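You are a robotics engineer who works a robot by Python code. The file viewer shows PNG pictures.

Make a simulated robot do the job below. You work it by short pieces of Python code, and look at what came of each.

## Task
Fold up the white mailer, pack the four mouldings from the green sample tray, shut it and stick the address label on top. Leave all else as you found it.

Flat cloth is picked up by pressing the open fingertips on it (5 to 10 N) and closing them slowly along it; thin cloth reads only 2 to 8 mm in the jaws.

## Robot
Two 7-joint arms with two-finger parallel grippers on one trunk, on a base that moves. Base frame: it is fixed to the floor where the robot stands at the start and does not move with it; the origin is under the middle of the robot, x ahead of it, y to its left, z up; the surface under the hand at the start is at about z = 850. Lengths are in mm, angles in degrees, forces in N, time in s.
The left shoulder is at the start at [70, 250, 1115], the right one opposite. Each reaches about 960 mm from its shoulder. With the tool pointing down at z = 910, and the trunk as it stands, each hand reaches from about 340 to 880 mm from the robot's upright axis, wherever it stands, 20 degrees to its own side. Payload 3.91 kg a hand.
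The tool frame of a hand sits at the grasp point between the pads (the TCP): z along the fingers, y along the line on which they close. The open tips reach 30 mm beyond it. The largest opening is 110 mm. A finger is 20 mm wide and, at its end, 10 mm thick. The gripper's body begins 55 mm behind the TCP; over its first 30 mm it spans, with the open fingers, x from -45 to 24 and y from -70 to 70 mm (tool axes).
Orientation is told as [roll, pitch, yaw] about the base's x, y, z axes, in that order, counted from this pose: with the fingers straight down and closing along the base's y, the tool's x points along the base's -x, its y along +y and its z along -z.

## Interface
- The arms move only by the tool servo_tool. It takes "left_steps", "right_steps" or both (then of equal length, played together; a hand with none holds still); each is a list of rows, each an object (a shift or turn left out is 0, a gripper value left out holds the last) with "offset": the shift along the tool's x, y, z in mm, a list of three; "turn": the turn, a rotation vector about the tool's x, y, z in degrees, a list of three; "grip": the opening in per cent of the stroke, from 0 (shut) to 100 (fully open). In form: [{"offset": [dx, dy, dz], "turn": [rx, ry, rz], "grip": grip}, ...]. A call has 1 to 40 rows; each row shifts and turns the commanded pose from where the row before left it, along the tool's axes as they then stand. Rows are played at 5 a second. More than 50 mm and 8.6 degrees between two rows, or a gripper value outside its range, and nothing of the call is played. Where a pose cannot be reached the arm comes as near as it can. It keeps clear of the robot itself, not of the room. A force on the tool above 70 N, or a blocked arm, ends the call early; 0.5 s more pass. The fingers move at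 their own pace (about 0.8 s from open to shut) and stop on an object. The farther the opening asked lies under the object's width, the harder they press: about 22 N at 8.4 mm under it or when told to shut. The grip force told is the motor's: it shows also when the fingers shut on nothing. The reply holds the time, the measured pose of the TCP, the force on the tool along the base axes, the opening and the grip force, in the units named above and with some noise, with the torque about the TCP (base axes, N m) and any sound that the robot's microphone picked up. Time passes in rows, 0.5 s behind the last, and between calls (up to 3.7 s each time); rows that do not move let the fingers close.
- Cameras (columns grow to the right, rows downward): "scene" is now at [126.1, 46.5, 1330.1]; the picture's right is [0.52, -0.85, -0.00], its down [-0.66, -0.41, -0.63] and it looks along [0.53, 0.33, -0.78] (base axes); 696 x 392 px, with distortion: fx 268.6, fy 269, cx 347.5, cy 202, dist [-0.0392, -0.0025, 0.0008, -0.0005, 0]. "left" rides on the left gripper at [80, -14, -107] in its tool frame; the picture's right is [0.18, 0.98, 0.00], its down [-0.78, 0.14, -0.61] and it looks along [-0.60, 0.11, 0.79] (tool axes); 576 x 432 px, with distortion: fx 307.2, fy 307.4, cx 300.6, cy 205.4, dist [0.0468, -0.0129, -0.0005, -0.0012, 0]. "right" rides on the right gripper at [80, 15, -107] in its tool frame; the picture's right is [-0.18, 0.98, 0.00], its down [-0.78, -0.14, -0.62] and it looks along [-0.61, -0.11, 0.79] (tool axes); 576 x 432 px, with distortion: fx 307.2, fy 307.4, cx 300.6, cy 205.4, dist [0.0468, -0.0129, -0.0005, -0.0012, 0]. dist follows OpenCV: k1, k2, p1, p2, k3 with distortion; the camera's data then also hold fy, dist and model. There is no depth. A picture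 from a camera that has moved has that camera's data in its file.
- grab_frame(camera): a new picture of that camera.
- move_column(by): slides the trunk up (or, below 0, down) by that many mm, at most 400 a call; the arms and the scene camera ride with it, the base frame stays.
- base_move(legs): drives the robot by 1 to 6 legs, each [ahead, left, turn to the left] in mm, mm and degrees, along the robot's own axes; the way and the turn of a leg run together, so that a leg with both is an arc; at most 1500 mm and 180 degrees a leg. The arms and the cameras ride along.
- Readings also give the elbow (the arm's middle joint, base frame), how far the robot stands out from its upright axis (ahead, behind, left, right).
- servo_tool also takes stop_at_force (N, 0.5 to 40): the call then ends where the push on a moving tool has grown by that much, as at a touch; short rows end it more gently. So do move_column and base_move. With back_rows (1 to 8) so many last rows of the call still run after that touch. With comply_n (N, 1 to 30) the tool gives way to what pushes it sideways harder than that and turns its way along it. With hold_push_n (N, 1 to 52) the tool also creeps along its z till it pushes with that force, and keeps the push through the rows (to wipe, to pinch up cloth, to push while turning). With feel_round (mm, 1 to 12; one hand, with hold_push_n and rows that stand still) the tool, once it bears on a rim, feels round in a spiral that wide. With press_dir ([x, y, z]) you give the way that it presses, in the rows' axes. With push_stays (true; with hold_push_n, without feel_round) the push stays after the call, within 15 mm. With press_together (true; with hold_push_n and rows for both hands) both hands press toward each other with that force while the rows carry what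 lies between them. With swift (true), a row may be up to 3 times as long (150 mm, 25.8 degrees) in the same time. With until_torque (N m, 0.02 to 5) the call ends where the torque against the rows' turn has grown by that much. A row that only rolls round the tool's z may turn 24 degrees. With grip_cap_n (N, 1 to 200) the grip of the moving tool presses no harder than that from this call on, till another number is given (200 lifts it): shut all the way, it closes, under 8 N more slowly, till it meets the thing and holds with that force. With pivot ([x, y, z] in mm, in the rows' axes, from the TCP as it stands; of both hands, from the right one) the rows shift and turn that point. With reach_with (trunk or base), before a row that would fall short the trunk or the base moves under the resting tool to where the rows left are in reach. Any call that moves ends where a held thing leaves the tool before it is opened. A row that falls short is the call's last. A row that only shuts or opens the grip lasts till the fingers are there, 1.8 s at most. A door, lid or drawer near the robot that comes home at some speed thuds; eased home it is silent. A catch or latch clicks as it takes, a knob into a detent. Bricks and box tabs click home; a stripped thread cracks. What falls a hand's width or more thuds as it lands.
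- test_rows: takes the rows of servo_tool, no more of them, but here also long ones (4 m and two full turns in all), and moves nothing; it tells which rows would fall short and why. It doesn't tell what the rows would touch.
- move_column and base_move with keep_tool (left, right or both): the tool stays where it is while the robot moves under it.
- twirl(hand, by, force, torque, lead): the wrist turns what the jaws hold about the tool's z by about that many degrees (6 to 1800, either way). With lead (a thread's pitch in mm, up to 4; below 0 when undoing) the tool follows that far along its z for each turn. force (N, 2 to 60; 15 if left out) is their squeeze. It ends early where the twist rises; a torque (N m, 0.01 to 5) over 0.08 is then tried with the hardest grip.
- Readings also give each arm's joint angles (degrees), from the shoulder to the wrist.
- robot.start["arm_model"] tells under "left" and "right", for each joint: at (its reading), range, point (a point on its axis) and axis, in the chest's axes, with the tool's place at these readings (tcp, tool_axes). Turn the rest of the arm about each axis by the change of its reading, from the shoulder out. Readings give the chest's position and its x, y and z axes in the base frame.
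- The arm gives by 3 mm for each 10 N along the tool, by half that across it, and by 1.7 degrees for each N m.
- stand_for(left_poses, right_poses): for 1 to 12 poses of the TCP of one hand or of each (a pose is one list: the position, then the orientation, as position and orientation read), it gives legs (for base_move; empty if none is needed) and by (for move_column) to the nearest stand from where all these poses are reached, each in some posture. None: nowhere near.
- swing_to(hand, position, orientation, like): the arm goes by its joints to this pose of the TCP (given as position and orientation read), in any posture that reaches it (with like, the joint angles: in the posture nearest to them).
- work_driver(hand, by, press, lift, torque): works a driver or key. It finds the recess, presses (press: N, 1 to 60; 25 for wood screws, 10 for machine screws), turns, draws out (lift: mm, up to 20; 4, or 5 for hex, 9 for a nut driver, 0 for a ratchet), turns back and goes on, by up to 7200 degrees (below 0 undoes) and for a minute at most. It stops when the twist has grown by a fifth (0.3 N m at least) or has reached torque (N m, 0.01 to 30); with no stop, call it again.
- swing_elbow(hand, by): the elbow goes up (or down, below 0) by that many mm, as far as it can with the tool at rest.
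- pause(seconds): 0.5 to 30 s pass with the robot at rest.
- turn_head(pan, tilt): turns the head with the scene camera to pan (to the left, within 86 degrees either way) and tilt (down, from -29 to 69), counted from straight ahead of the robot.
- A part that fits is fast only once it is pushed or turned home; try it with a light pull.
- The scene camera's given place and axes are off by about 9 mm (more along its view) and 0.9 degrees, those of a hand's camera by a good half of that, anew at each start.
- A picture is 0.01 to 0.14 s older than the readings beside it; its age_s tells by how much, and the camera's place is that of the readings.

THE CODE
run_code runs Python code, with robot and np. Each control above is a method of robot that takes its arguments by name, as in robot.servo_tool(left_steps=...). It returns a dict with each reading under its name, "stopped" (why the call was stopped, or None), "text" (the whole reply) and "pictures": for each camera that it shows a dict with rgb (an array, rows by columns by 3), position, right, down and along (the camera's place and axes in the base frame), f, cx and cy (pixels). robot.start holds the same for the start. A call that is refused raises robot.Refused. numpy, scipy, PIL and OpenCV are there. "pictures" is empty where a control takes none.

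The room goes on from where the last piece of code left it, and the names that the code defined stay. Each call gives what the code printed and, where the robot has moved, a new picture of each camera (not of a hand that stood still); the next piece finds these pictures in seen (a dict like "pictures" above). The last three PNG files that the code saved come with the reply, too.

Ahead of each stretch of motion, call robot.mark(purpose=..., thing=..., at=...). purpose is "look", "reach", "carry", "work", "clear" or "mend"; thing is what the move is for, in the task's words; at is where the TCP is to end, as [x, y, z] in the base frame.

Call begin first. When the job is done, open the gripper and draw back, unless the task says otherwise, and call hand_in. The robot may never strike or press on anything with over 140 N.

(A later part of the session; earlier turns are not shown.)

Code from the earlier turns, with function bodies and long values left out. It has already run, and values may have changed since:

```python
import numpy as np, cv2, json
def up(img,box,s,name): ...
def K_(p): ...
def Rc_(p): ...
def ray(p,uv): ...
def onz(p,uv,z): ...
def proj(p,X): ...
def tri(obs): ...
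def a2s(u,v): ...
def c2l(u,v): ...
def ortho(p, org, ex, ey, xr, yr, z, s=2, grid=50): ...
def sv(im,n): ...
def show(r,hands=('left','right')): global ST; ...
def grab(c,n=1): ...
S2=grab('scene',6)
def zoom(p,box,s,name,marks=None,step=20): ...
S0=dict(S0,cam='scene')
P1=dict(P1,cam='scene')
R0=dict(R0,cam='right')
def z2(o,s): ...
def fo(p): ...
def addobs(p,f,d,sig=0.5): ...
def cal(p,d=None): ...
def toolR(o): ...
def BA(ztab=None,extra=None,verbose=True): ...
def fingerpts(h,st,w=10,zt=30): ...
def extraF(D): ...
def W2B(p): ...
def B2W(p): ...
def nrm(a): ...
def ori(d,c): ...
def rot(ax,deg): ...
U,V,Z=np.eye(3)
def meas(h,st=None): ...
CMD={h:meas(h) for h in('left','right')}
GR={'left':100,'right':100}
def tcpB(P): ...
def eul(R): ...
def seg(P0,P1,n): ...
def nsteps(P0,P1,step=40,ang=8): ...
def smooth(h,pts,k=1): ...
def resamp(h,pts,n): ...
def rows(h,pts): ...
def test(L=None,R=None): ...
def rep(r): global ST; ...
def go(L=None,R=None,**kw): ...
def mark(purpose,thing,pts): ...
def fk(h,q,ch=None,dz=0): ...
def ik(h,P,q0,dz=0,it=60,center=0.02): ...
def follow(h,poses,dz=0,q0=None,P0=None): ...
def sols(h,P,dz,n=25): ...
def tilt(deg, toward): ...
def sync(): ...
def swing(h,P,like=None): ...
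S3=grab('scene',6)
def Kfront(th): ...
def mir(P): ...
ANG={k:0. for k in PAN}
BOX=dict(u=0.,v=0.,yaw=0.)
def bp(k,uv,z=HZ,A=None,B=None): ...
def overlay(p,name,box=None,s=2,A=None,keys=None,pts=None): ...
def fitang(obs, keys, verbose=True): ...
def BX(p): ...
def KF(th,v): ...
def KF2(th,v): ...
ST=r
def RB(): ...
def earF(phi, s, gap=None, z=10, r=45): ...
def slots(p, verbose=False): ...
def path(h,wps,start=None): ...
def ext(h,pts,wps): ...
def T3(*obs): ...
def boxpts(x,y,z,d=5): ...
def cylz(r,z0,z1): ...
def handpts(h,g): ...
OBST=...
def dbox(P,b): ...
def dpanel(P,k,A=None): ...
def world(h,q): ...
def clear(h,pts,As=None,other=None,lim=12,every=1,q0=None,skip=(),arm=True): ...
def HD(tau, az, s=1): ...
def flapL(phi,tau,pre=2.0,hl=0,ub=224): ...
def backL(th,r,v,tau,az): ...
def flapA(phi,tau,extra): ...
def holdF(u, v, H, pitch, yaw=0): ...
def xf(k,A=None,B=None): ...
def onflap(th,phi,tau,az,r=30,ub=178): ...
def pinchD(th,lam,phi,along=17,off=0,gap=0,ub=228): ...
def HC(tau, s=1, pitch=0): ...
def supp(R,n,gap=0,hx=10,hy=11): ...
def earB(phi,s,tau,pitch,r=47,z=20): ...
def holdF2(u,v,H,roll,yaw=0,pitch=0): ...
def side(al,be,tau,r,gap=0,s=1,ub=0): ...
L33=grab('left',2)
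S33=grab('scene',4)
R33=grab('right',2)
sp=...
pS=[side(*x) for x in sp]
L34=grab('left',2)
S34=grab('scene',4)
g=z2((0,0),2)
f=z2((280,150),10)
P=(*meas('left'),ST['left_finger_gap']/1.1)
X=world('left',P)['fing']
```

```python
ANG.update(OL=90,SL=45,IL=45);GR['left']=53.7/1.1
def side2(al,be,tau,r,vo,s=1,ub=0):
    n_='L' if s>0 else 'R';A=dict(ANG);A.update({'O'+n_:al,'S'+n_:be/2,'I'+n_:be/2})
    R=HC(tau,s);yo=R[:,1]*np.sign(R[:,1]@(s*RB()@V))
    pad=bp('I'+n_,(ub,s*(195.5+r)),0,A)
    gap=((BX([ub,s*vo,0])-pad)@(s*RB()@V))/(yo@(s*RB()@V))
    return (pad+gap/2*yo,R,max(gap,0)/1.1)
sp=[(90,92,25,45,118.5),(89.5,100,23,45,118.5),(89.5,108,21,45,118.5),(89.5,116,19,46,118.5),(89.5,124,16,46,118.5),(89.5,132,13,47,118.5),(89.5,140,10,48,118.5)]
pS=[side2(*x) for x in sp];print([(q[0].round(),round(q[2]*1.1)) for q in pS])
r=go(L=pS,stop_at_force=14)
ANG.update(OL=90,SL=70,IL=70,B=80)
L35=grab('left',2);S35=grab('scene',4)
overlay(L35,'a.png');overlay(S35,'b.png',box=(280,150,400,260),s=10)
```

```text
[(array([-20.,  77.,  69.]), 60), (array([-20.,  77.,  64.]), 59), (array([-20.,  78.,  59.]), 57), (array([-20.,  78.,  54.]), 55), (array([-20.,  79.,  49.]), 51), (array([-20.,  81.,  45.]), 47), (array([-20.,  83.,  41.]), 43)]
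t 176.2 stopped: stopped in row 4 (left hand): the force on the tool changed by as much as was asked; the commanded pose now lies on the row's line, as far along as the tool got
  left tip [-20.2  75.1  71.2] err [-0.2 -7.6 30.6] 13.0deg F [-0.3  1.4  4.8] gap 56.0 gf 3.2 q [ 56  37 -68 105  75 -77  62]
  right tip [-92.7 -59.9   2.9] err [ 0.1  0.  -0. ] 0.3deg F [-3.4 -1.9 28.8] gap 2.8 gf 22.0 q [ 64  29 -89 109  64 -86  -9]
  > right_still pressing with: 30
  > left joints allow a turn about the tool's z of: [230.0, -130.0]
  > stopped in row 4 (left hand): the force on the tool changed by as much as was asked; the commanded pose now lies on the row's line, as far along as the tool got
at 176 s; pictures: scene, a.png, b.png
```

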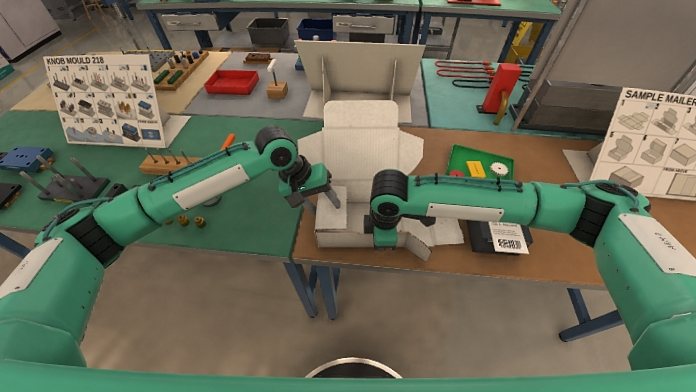

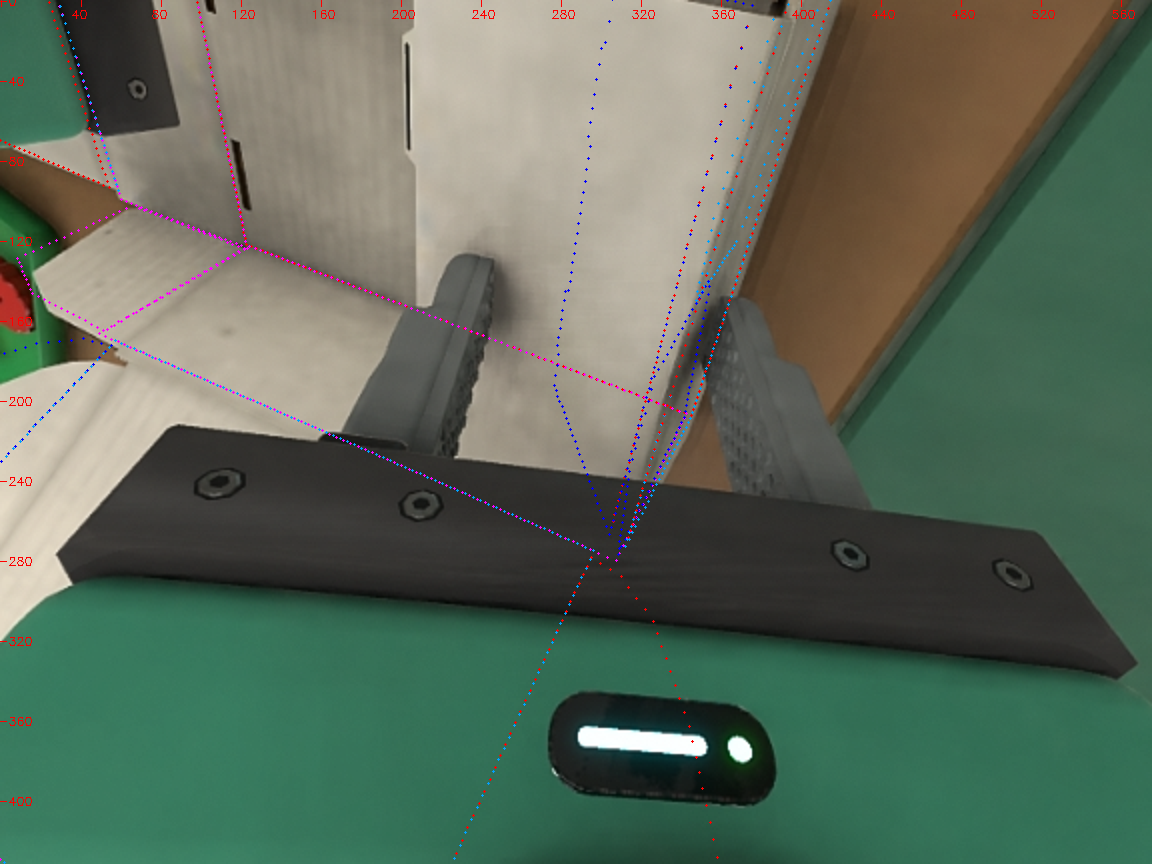

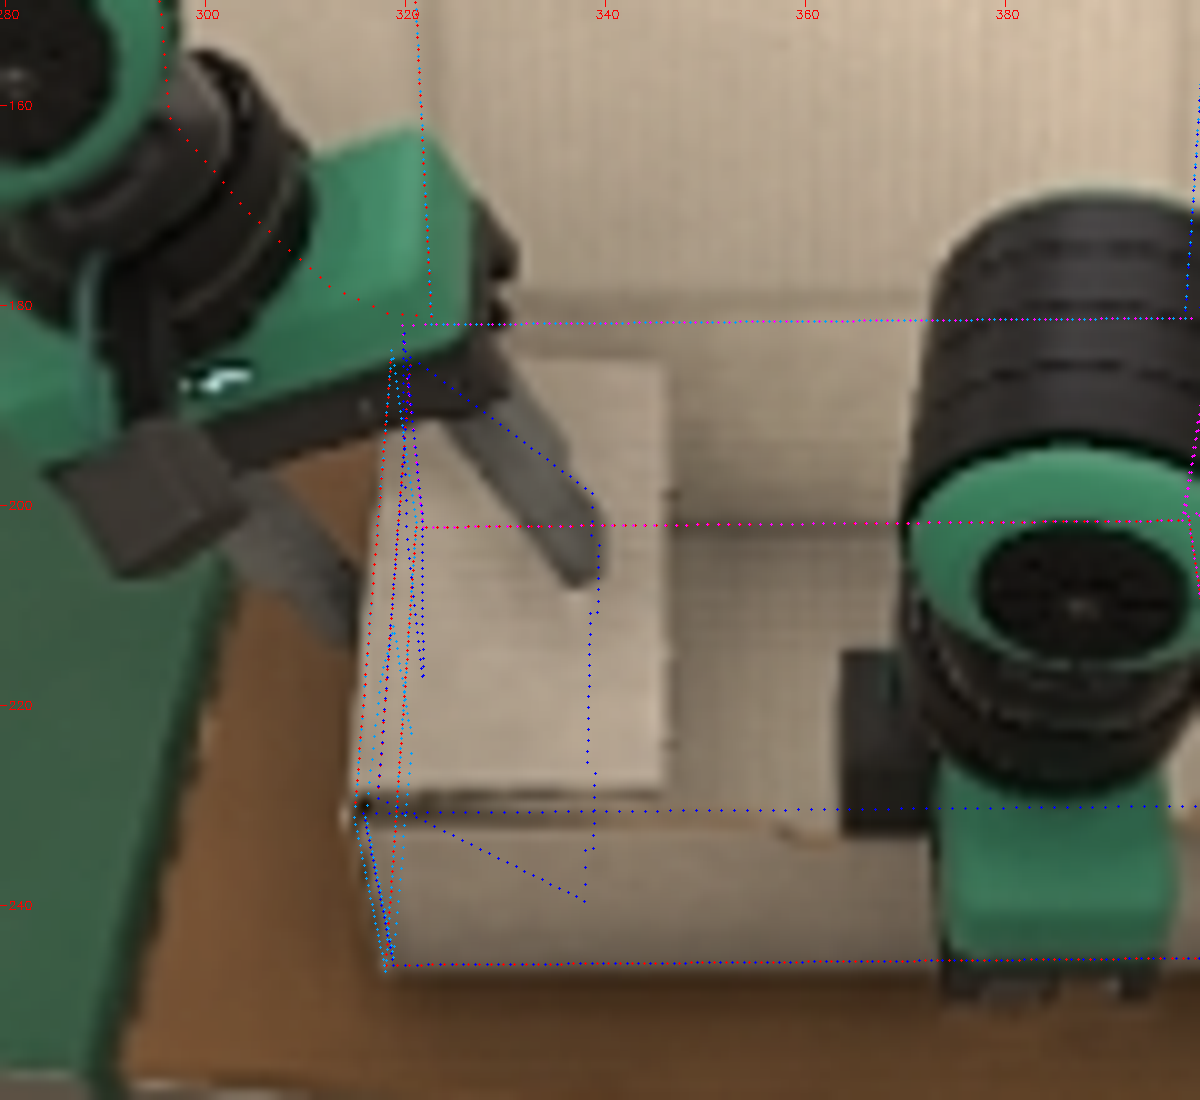

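```python
ANG.update(OL=90,SL=38,IL=38,B=71);GR['left']=56/1.1
a=side2(90,76,27,47,116.5)
pL=path('left',[(a[0],a[1],a[2],3)])
mark('mend','white mailer left side wall',pL)
r=go(L=pL)
CMD['right']=(meas('right')[0]+[0,1,-12],ori(-Z,-V))
def backR(th,phi,r=32,z=52,tau=54):
    A=dict(ANG,B=th,eBR=phi);Rk,t=xf('eBR',A);n=-Rk[:,2];R=HC(tau,-1,0)
    c=bp('eBR',(71.5+z,-(110.8+r)),0,A);return (c+np.array([10+22*max(0,-n[2]),0,0]),R,0)
b=backR(70,0)
pR=[(CMD['right'][0]+[0,0,8],CMD['right'][1],10),(CMD['right'][0]+[0,0,16],CMD['right'][1],22)]
pR=ext('right',pR,[(CMD['right'][0]+[0,0,102],None,25,30),(BX([-20,-140,110]),HC(25,-1),0,30),(BX([60,-215,95]),HC(45,-1),0,30),(b[0]+[8,-52,20],b[1],0,25),(b[0]+[6,0,0],b[1],0,18)])
pR=smooth('right',pR)
q=clear('right',pR,every=2)
pP=[backR(t,0) for t in(74,78,82,86,89.5)]
clear('right',pP,As=[dict(B=t,lid=-16) for t in(74,78,82,86,89.5)],q0=q);test(R=pR+pP);
```

```text
t 178.3 stopped: None
  left tip [-18.7  76.9  78.8] err [ 1.3  1.1 -3.1] 0.5deg F [0.3 0.1 2. ] gap 59.1 gf 0.8 q [ 55  38 -66 106  77 -75  60]
  right tip [-92.7 -59.9   2.9] err [ 0.1  0.  -0. ] 0.3deg F [-2.  -2.3 28.7] gap 2.8 gf 22.2 q [ 64  29 -89 109  64 -86  -9]
  > right_still pressing with: 30
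  > left joints allow a turn about the tool's z of: [230.0, -130.0]
0 [-93. -59.  -1.] q[ 64  28 -90 108  64 -86 -10] m29 e0 fing-F 4, body-F 7
2 [-93. -59.  36.] q[ 67  28 -88 111  68 -89  -8] m26 e0 
4 [-92. -61.  86.] q[ 71  29 -86 113  73 -92  -7] m23 e0 
6 [-84. -75.  96.] q[ 70  32 -83 113  77 -90   3] m25 e0 
8 [-75. -91.  99.] q[ 69  36 -80 112  80 -87  13] m28 e0 
10 [ -66. -107.  101.] q[ 67  40 -78 111  83 -84  22] m31 e0 
12 [ -57. -123.  104.] q[ 66  44 -75 111  85 -81  33] m33 e0 
14 [ -48. -139.  107.] q[ 64  47 -73 111  86 -77  43] m33 e0 
16 [ -35. -157.  109.] q[ 62  51 -71 111  87 -73  54] m33 e0 
18 [   1. -192.  102.] q[ 58  54 -67 101  98 -67  38] m43 e0 
20 [  41. -223.   94.] q[ 54  53 -62  89 110 -67  22] m48 e0 body-disp 9
22 [  78. -216.   78.] q[ 53  47 -60  78 115 -68  13] m47 e0 
24 [  96. -196.   65.] q[ 52  42 -59  73 116 -69  10] m46 e0 
26 [  95. -170.   55.] q[ 51  40 -59  73 114 -67  12] m48 e0 
27 [  95. -157.   50.] q[ 51  39 -59  73 113 -66  12] m49 e0 body-tray 19
0 [  84. -157.   51.] q[ 50  40 -59  76 113 -65  13] m50 e0 fing-eBR 2, body-tray 20
1 [  79. -157.   52.] q[ 49  41 -59  77 113 -65  14] m50 e0 fing-eBR 2, body-tray 21, body-dR 10
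2 [  74. -157.   53.] q[ 49  41 -58  79 112 -64  15] m51 e0 fing-eBR 2, body-tray 22, body-dR 4
3 [  69. -157.   53.] q[ 48  42 -58  80 112 -64  15] m51 e0 fing-eBR 2, body-tray 22, body-disp 20, body-dR 3
4 [  64. -157.   53.] q[ 48  42 -58  81 112 -64  15] m51 e0 fing-eBR 1, body-tray 23, body-disp 16, body-dR 3
33 every row is in reach
at 178 s; pictures: scene, left
```

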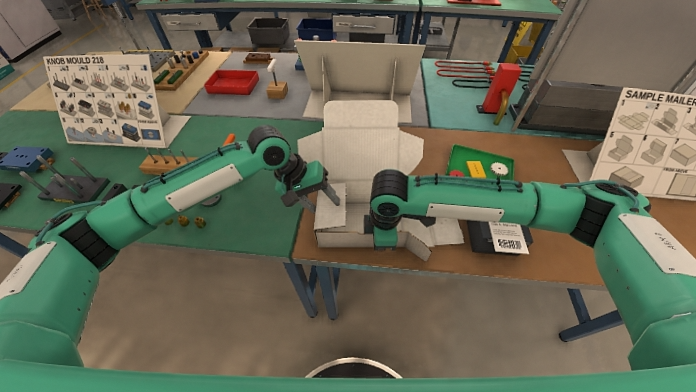

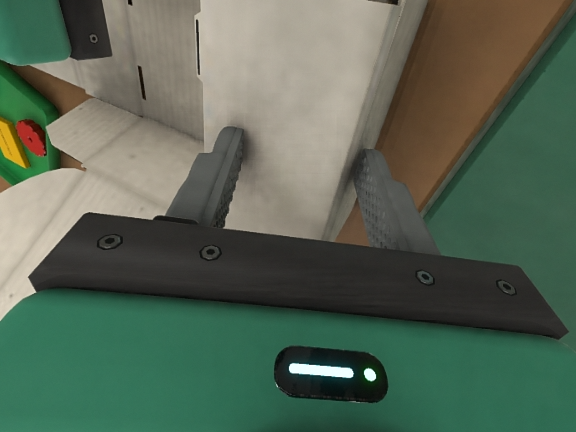

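```python
a=z2((160,80),4);b_=z2((140,175),7)
for nm,o in dict(topFL=[(S0,a(1118,366)),(P1,b_(400,585)),(R0,(415,20))],topFR=[(S0,a(1345,385)),(P1,b_(768,370)),(R0,(313,92))],topNR=[(S0,a(1388,550)),(P1,b_(965,548))],
 labFL=[(S0,a(1162,401)),(P1,b_(503,592)),(R0,(385,9))],labFR=[(S0,a(1313,413)),(P1,b_(742,438)),(R0,(314,59))],labNL=[(S0,a(1180,590)),(P1,b_(725,855))],labNR=[(S0,a(1357,610)),(P1,b_(978,660))],botNL=[(S0,a(1093,605)),(P1,b_(665,962))]).items(): print(nm,T3(*o))
im1=zoom(S2,(450,95,590,235),6,None);im2=zoom(S3,(435,150,545,260),7,None)
sv(np.hstack([im1[:770],im2]),'a.png');zoom(R0,(240,0,500,235),4,'b.png')
```

```text
topFL (array([  -5. , -311.5,   73. ]), np.float64(0.9))
topFR (array([ -14.8, -428. ,   70.9]), np.float64(0.8))
topNR (array([-119.9, -416.4,   72.8]), np.float64(0.4))
labFL (array([ -31.1, -328.6,   74.3]), np.float64(1.4))
labFR (array([ -39.6, -403.7,   76.7]), np.float64(2.5))
labNL (array([-145.6, -315.1,   74.2]), np.float64(0.1))
labNR (array([-153.1, -391.7,   74.4]), np.float64(0.1))
botNL (array([-108.1, -299.6,    0.4]), np.float64(0.0))
at 178 s; pictures: a.png, b.png
```

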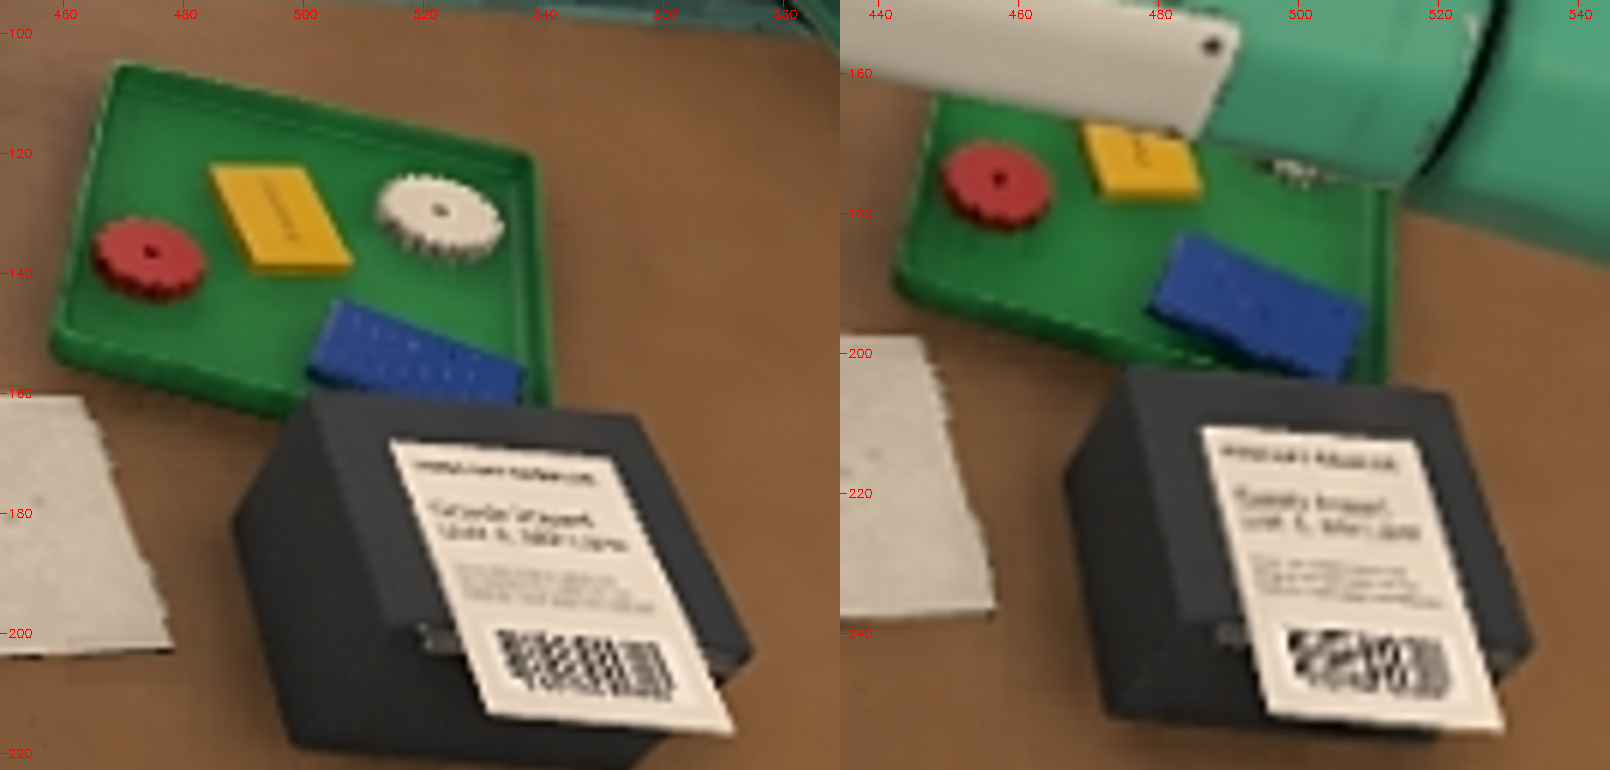

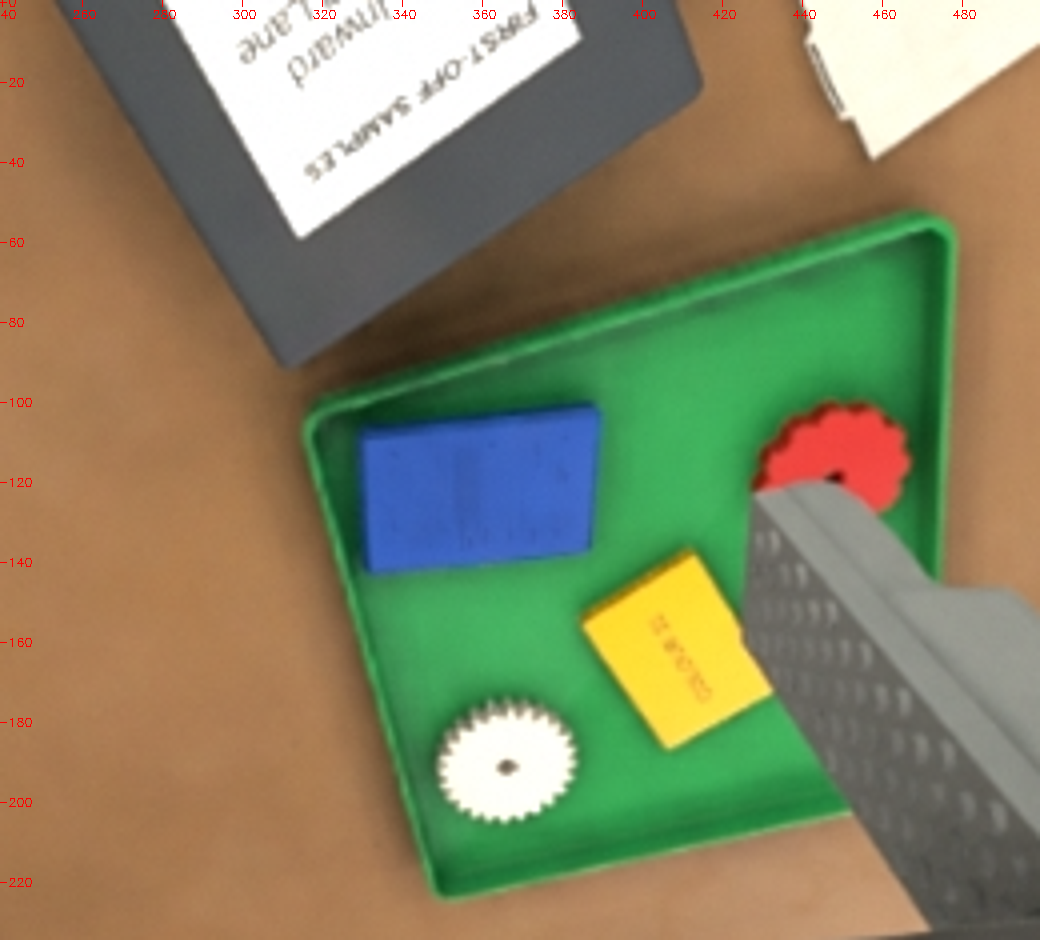

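```python
OBST['disp']=((-156,0),(-430,-297),(0,78))
def flapR(th,lam,tau=62,uf=225,vf=146):
    A=dict(ANG,B=th,lid=lam-th,dR=0);Rk,t=xf('dR',A);n=-Rk[:,2];R=HC(tau,-1,0)
    c=bp('dR',(uf,-vf),0,A);return (c+np.array([(10+22*max(0,-n[2]))/max(n[0],.6)*n[0]+0,0,0])+np.array([0,0,0]),R,0)
b=flapR(70,51)
pR=[(CMD['right'][0]+[0,0,8],CMD['right'][1],10),(CMD['right'][0]+[0,0,16],CMD['right'][1],22)]
pR=ext('right',pR,[(CMD['right'][0]+[0,0,102],None,25,30),(BX([-10,-150,120]),HC(30,-1),0,35),(BX([110,-215,130]),HC(55,-1),0,35),(b[0]+[14,-45,10],b[1],0,30),(b[0]+[10,0,0],b[1],0,22)])
pR=smooth('right',pR)
q=clear('right',pR,every=3)
sp=[(73,56),(76,62),(80,69),(84,76),(87,82),(90,88)]
pP=[flapR(*x) for x in sp]
clear('right',pP,As=[dict(B=t,lid=l-t) for t,l in sp],q0=q);test(R=pR+pP);
```

```text
0 [-93. -59.  -1.] q[ 64  28 -90 108  64 -86 -10] m29 e0 fing-F 4, body-F 7
3 [-93. -59.  64.] q[ 69  29 -87 112  70 -91  -7] m24 e0 
6 [-82. -76.  97.] q[ 70  33 -82 112  78 -90   2] m25 e0 
9 [ -66. -103.  104.] q[ 68  39 -78 110  84 -85  15] m30 e0 
12 [ -50. -129.  111.] q[ 65  45 -74 109  88 -79  29] m35 e0 
15 [ -34. -156.  118.] q[ 62  51 -70 109  91 -72  44] m35 e0 
18 [  19. -190.  124.] q[ 58  53 -64  98 104 -67  34] m46 e0 
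21 [  91. -224.  130.] q[ 55  47 -57  77 119 -72  14] m43 e0 
24 [ 160. -203.  140.] q[ 59  36 -54  58 122 -78   6] m37 e0 
27 [ 162. -160.  132.] q[ 58  32 -54  59 119 -75   9] m40 e0 
0 [ 142. -160.  137.] q[ 56  35 -53  65 119 -73  11] m42 e0 fing-dR 0
1 [ 129. -160.  143.] q[ 55  37 -53  69 119 -72  13] m43 e0 fing-dR 0
2 [ 113. -160.  148.] q[ 54  39 -52  74 119 -71  15] m44 e0 fing-dR 0
3 [  96. -160.  152.] q[ 52  41 -51  78 119 -70  17] m45 e0 fing-dR 0
4 [  82. -160.  154.] q[ 51  43 -51  82 118 -69  18] m46 e0 fing-dR 0
5 [  67. -160.  155.] q[ 49  44 -50  85 118 -68  19] m46 e0 fing-dR 1
34 every row is in reach
at 178 s; pictures: scene
```

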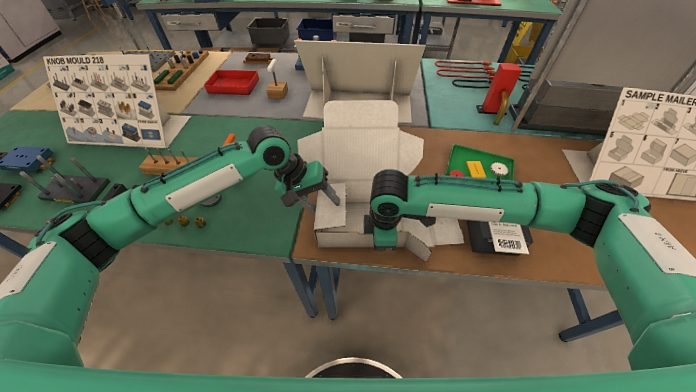

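```python
mark('reach','white mailer lid',pR)
r=go(R=pR)
mark('work','white mailer back wall',pP)
r=go(R=pP)
ANG.update(B=89,lid=-2,SL=39,IL=39,OL=89)
L36=grab('left',2);S36=grab('scene',4);R36=grab('right',2)
overlay(L36,'a.png');overlay(S36,'b.png',box=(270,100,470,270),s=7);overlay(R36,'c.png')
```

```text
t 184.9 stopped: None
  left tip [-18.3  76.3  77.2] err [ 1.7  0.5 -4.6] 0.6deg F [0.4 1.4 1. ] gap 59.0 gf 0.4 q [ 55  38 -66 106  77 -75  60]
  right tip [ 161.9 -162.9  131.7] err [-0.4 -2.9 -0.3] 0.3deg F [ 0.2  0.6 -0.4] gap 0.1 gf 15.2 q [ 57  33 -52  61 118 -75   9]
  > right joints allow a turn about the tool's z of: [170.0, -180.0]
t 186.5 stopped: None
  left tip [-18.3  76.4  77.7] err [ 1.7  0.7 -4.1] 0.7deg F [-0.7  1.   2. ] gap 59.2 gf 0.4 q [ 55  38 -66 106  77 -75  60]
  right tip [  66.5 -162.7  156. ] err [-0.7 -2.4  1.3] 0.4deg F [ 1.  -2.3  2.1] gap 0.1 gf 15.0 q [ 49  46 -50  87 119 -67  20]
  > right joints allow a turn about the tool's z of: [180.0, -190.0]
at 187 s; pictures: scene, right, a.png, b.png, c.png
```

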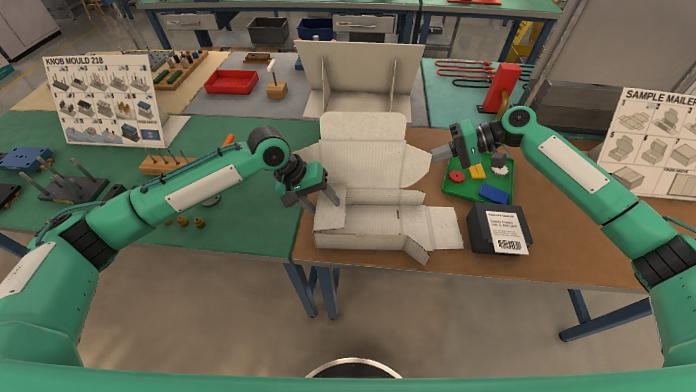

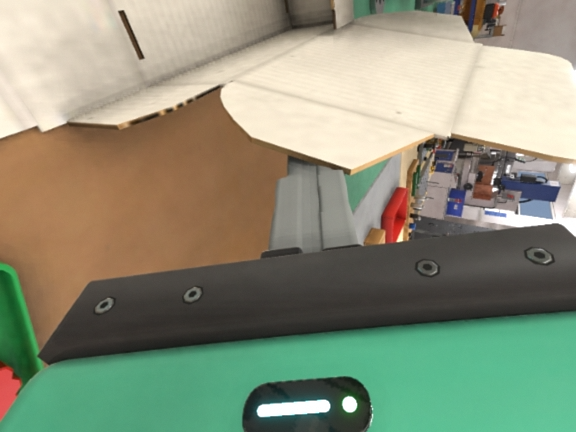

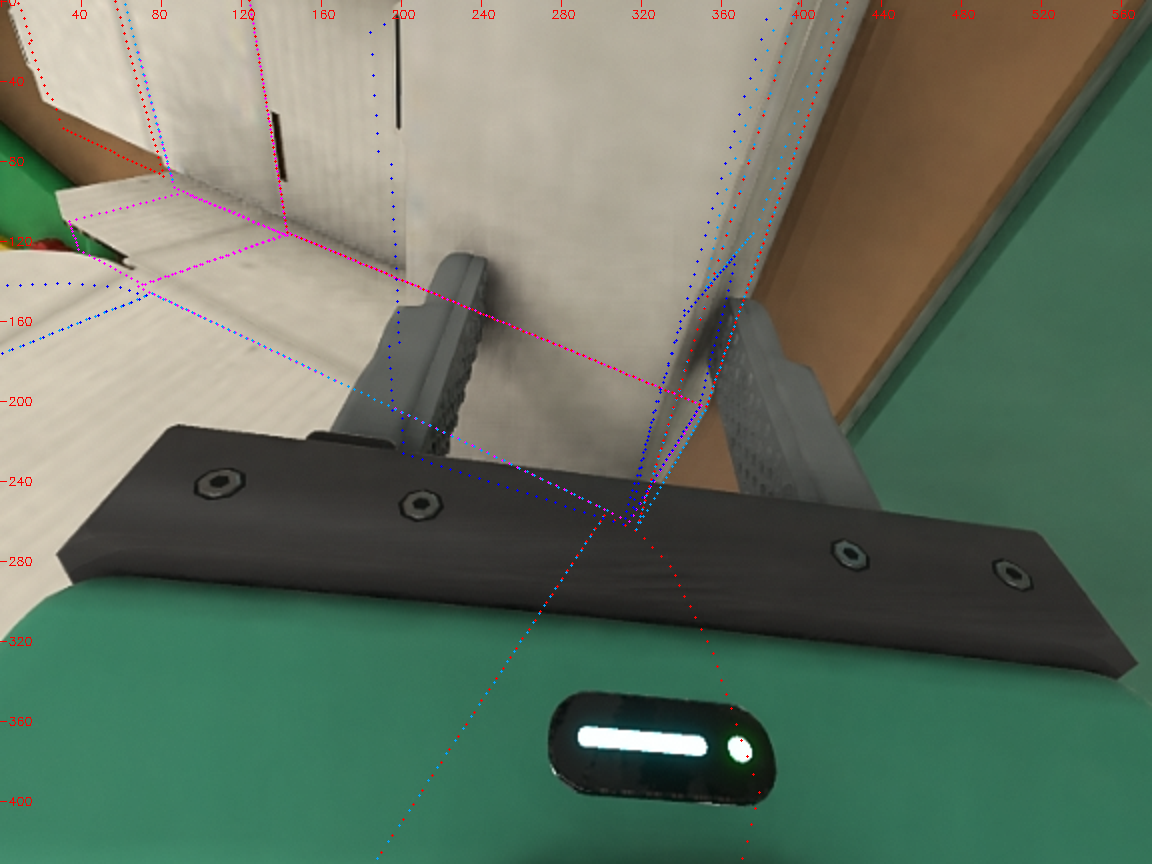

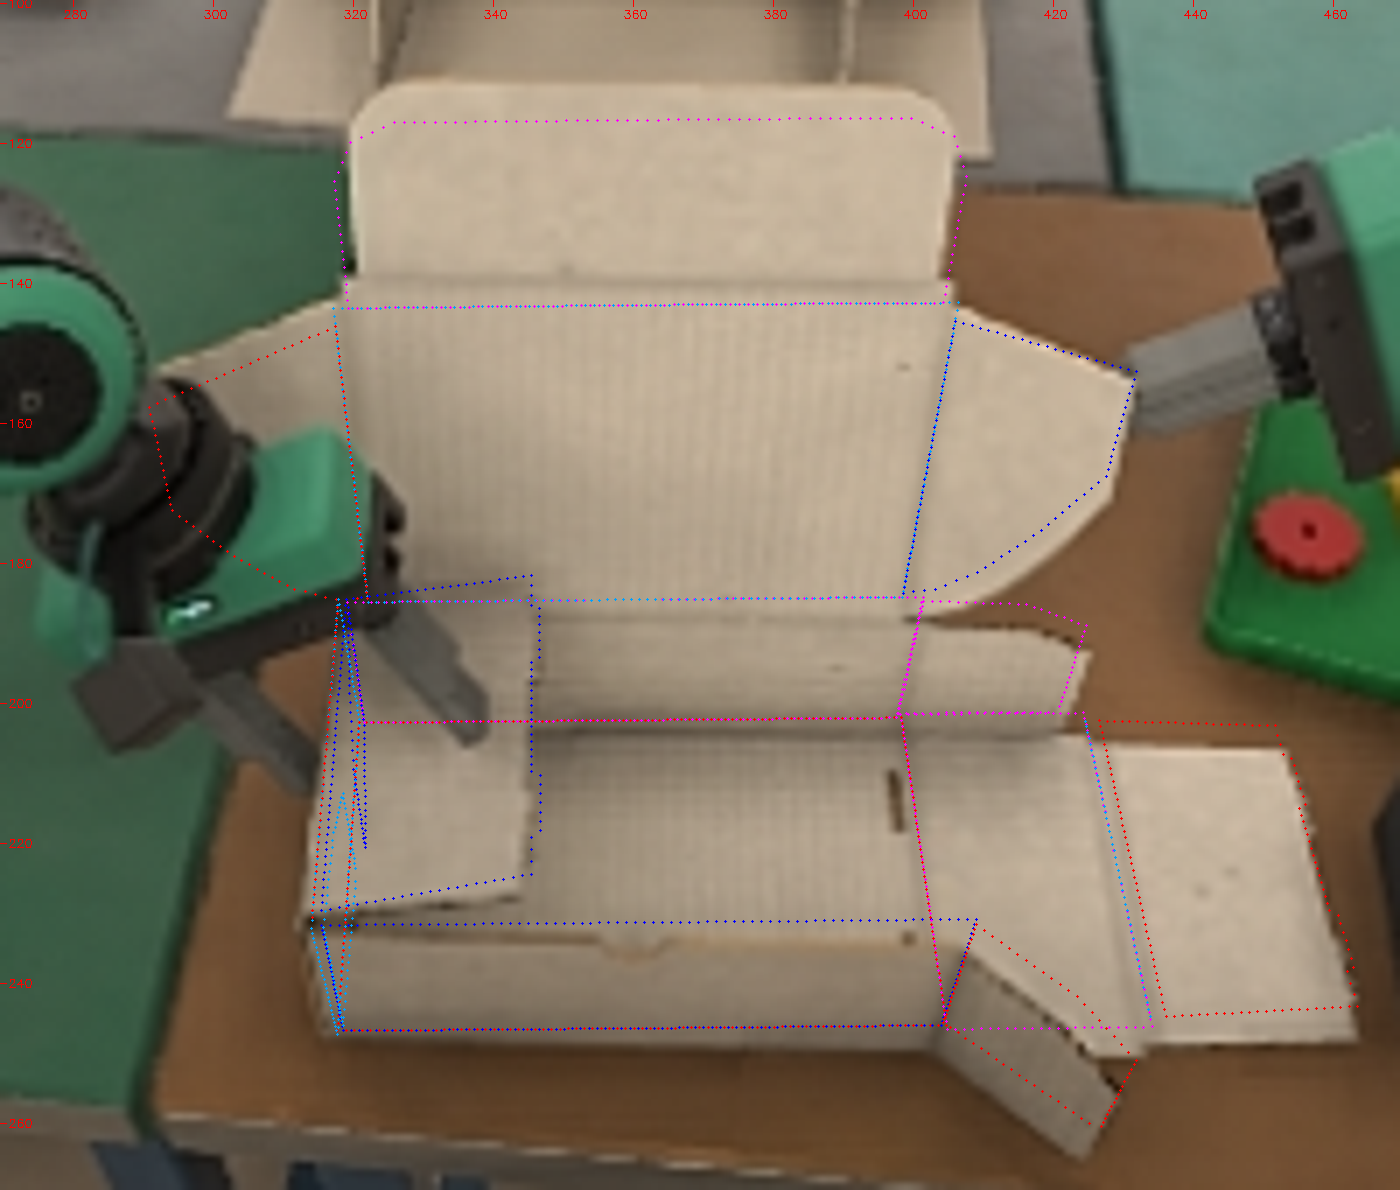

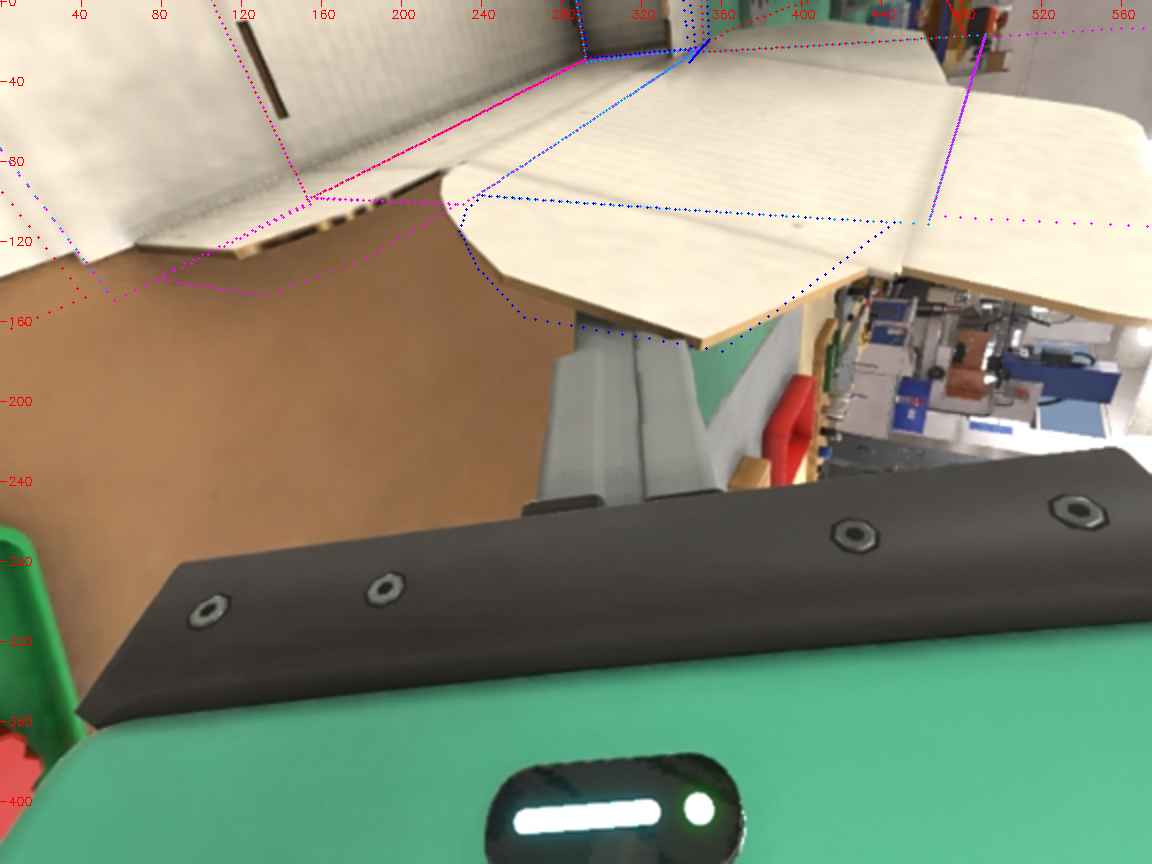

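```python
import inspect
S37=grab('scene',6);R37=grab('right',4);L37=grab('left',4)
ob=slots(R37,True)+slots(L37,True)+slots(S37,True)
overlay(S37,'a.png',(230,80,490,290),5)
overlay(R37,'b.png',(0,0,576,432),2)
overlay(L37,'c.png',(0,0,576,432),2)
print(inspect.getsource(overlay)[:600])
```

```text
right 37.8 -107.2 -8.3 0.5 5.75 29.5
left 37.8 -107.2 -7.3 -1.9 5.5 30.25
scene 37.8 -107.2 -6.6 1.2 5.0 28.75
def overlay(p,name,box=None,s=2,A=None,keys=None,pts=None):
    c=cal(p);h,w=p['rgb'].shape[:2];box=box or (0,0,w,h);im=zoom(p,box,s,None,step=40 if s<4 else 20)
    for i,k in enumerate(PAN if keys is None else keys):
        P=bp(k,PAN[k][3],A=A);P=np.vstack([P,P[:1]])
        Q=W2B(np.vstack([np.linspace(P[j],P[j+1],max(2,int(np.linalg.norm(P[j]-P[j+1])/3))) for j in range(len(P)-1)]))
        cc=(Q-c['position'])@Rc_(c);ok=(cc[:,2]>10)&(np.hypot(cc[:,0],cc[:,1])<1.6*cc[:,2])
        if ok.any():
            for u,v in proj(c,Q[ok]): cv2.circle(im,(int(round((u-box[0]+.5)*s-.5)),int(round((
at 187 s; pictures: a.png, b.png, c.png
```

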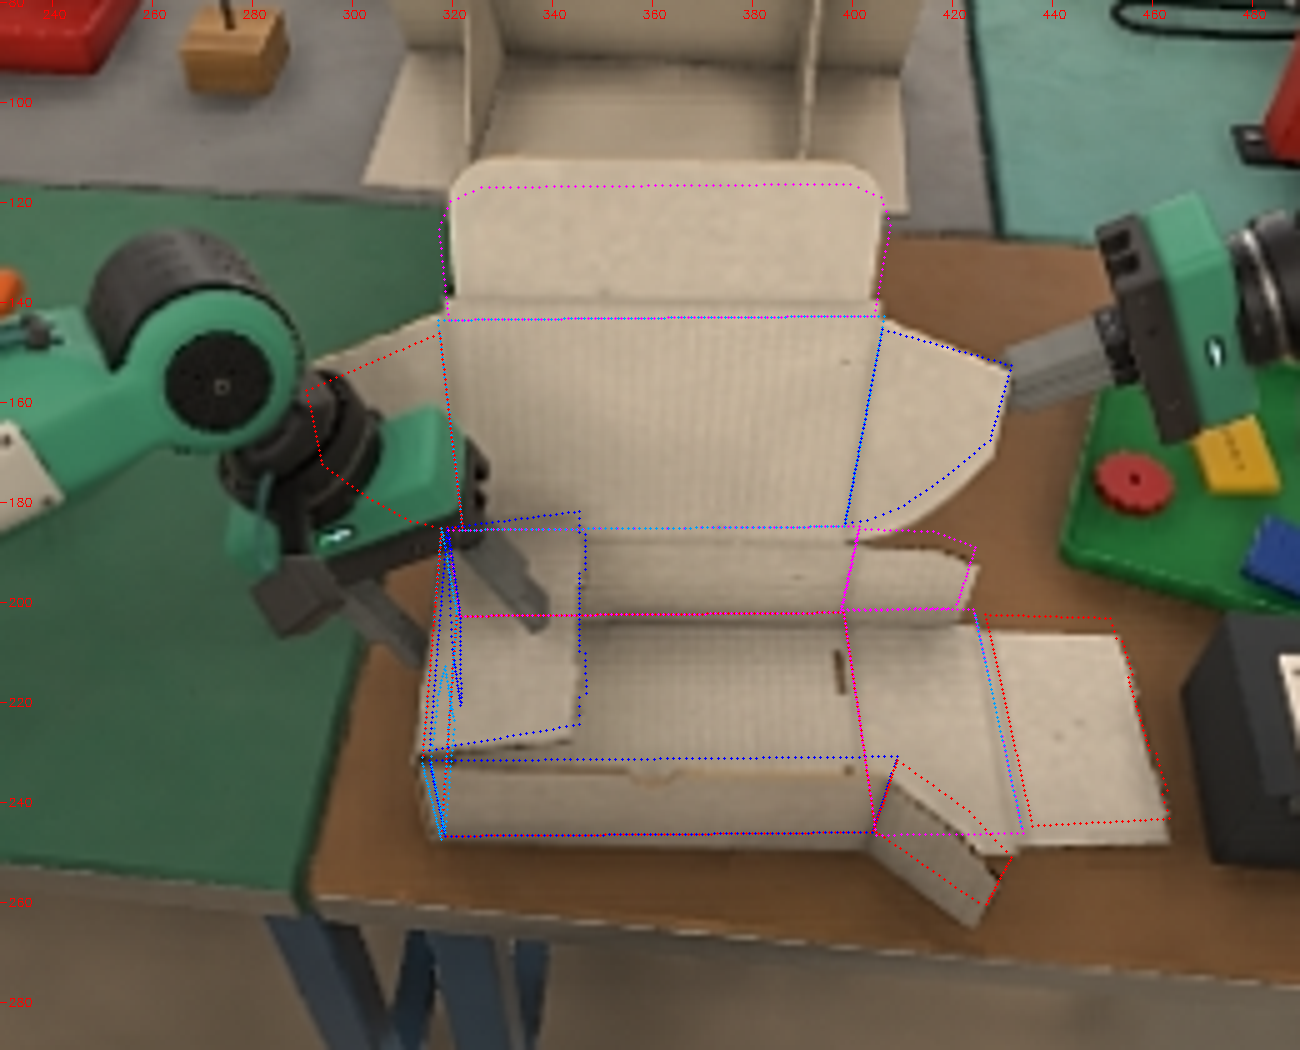

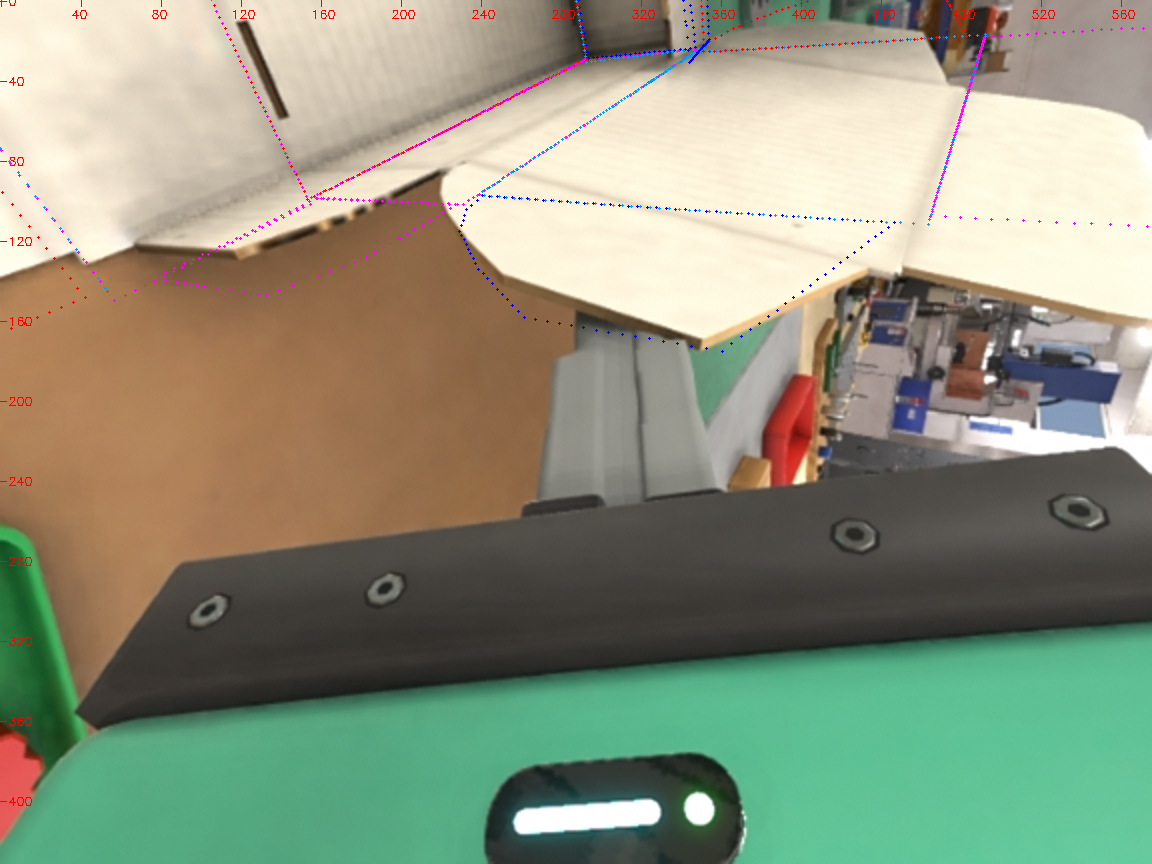

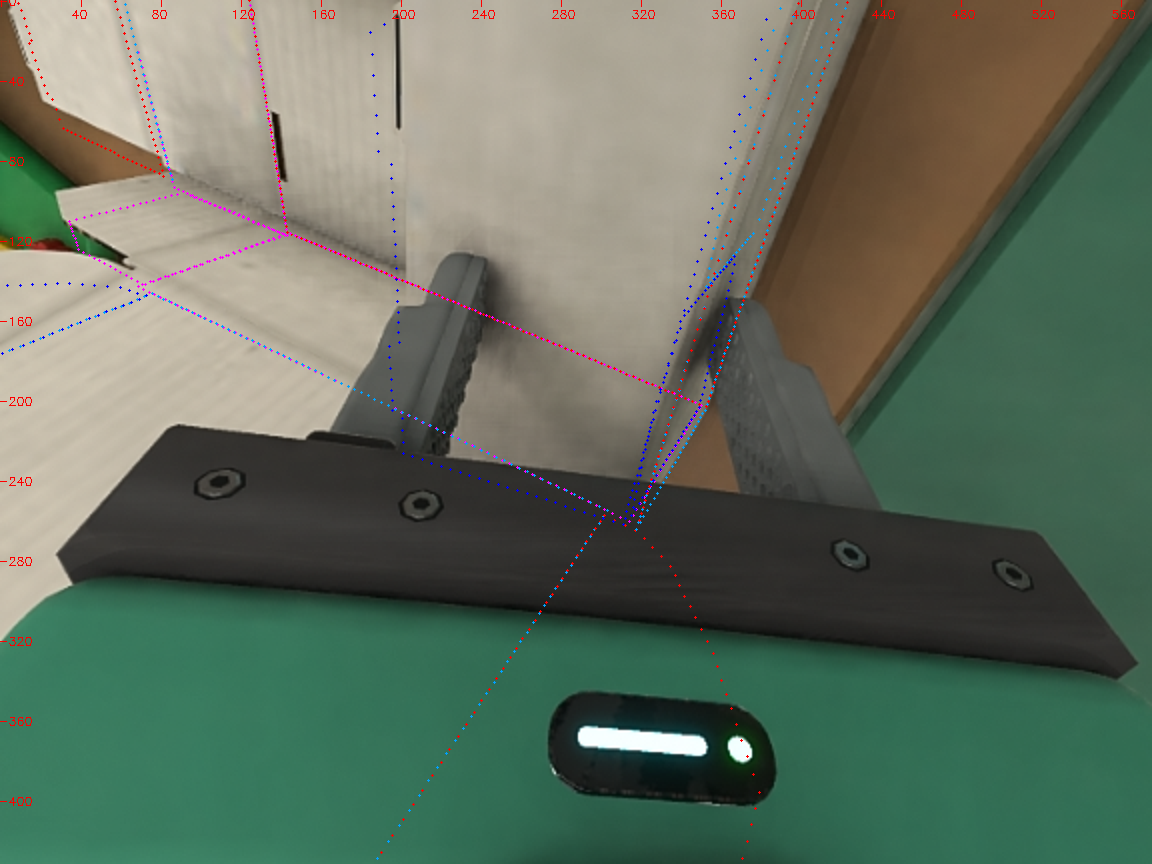

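```python
zs=z2((230,80),5);zh=z2((0,0),2)
obs=ob+[(S37,'IR',(-65.7,-268.6),zs(1171,843),2.6),(S37,'IR',(65.7,-268.6),zs(1116,635),2.6),
 (S37,'lid',(286.5,-103),zs(884,302)),(S37,'lid',(286.5,103),zs(444,300)),
 (R37,'dR',(209,-168.5),zh(504,278)),(R37,'dR',(257,-168.5),zh(703,346)),
 (R37,'eBR',(129,-178),zh(240,255)),(R37,'eBR',(144.5,-111.5),zh(440,175)),
 (S37,'eBR',(129,-178),zs(978,567)),
 (S37,'F',(-147.3,-111),zs(899,772)),(S37,'F',(-147.3,111),zs(421,768)),
 (S37,'eFR',(-129,-178),zs(1003,880))]
fitang(obs,['u','v','yaw','B','lid','dR','F','eFR','eBR'])
overlay(S37,'a.png',(280,100,480,275),7)
overlay(R37,'b.png',(0,0,576,220),2)
zoom(L37,(0,0,450,260),3,'c.png')
```

```text
{'u': -22.7, 'v': -13.5, 'yaw': -2.3, 'B': 92.0, 'lid': -14.5, 'dR': 5.4, 'F': 87.5, 'eFR': -39.4, 'eBR': -1.7} [-0.9  1.   1.1 -0.3  0.7  0.4 -0.3 -0.   0.8  0.5  0.6  0.7  0.9 -0.7  1.3  1.2  4.1 -0.3 -2.3  1.3  0.4 -2.6  1.  -0.7 -1.6  1.  -0.1 -1.   0.2
  0.1]
at 187 s; pictures: a.png, b.png, c.png
```

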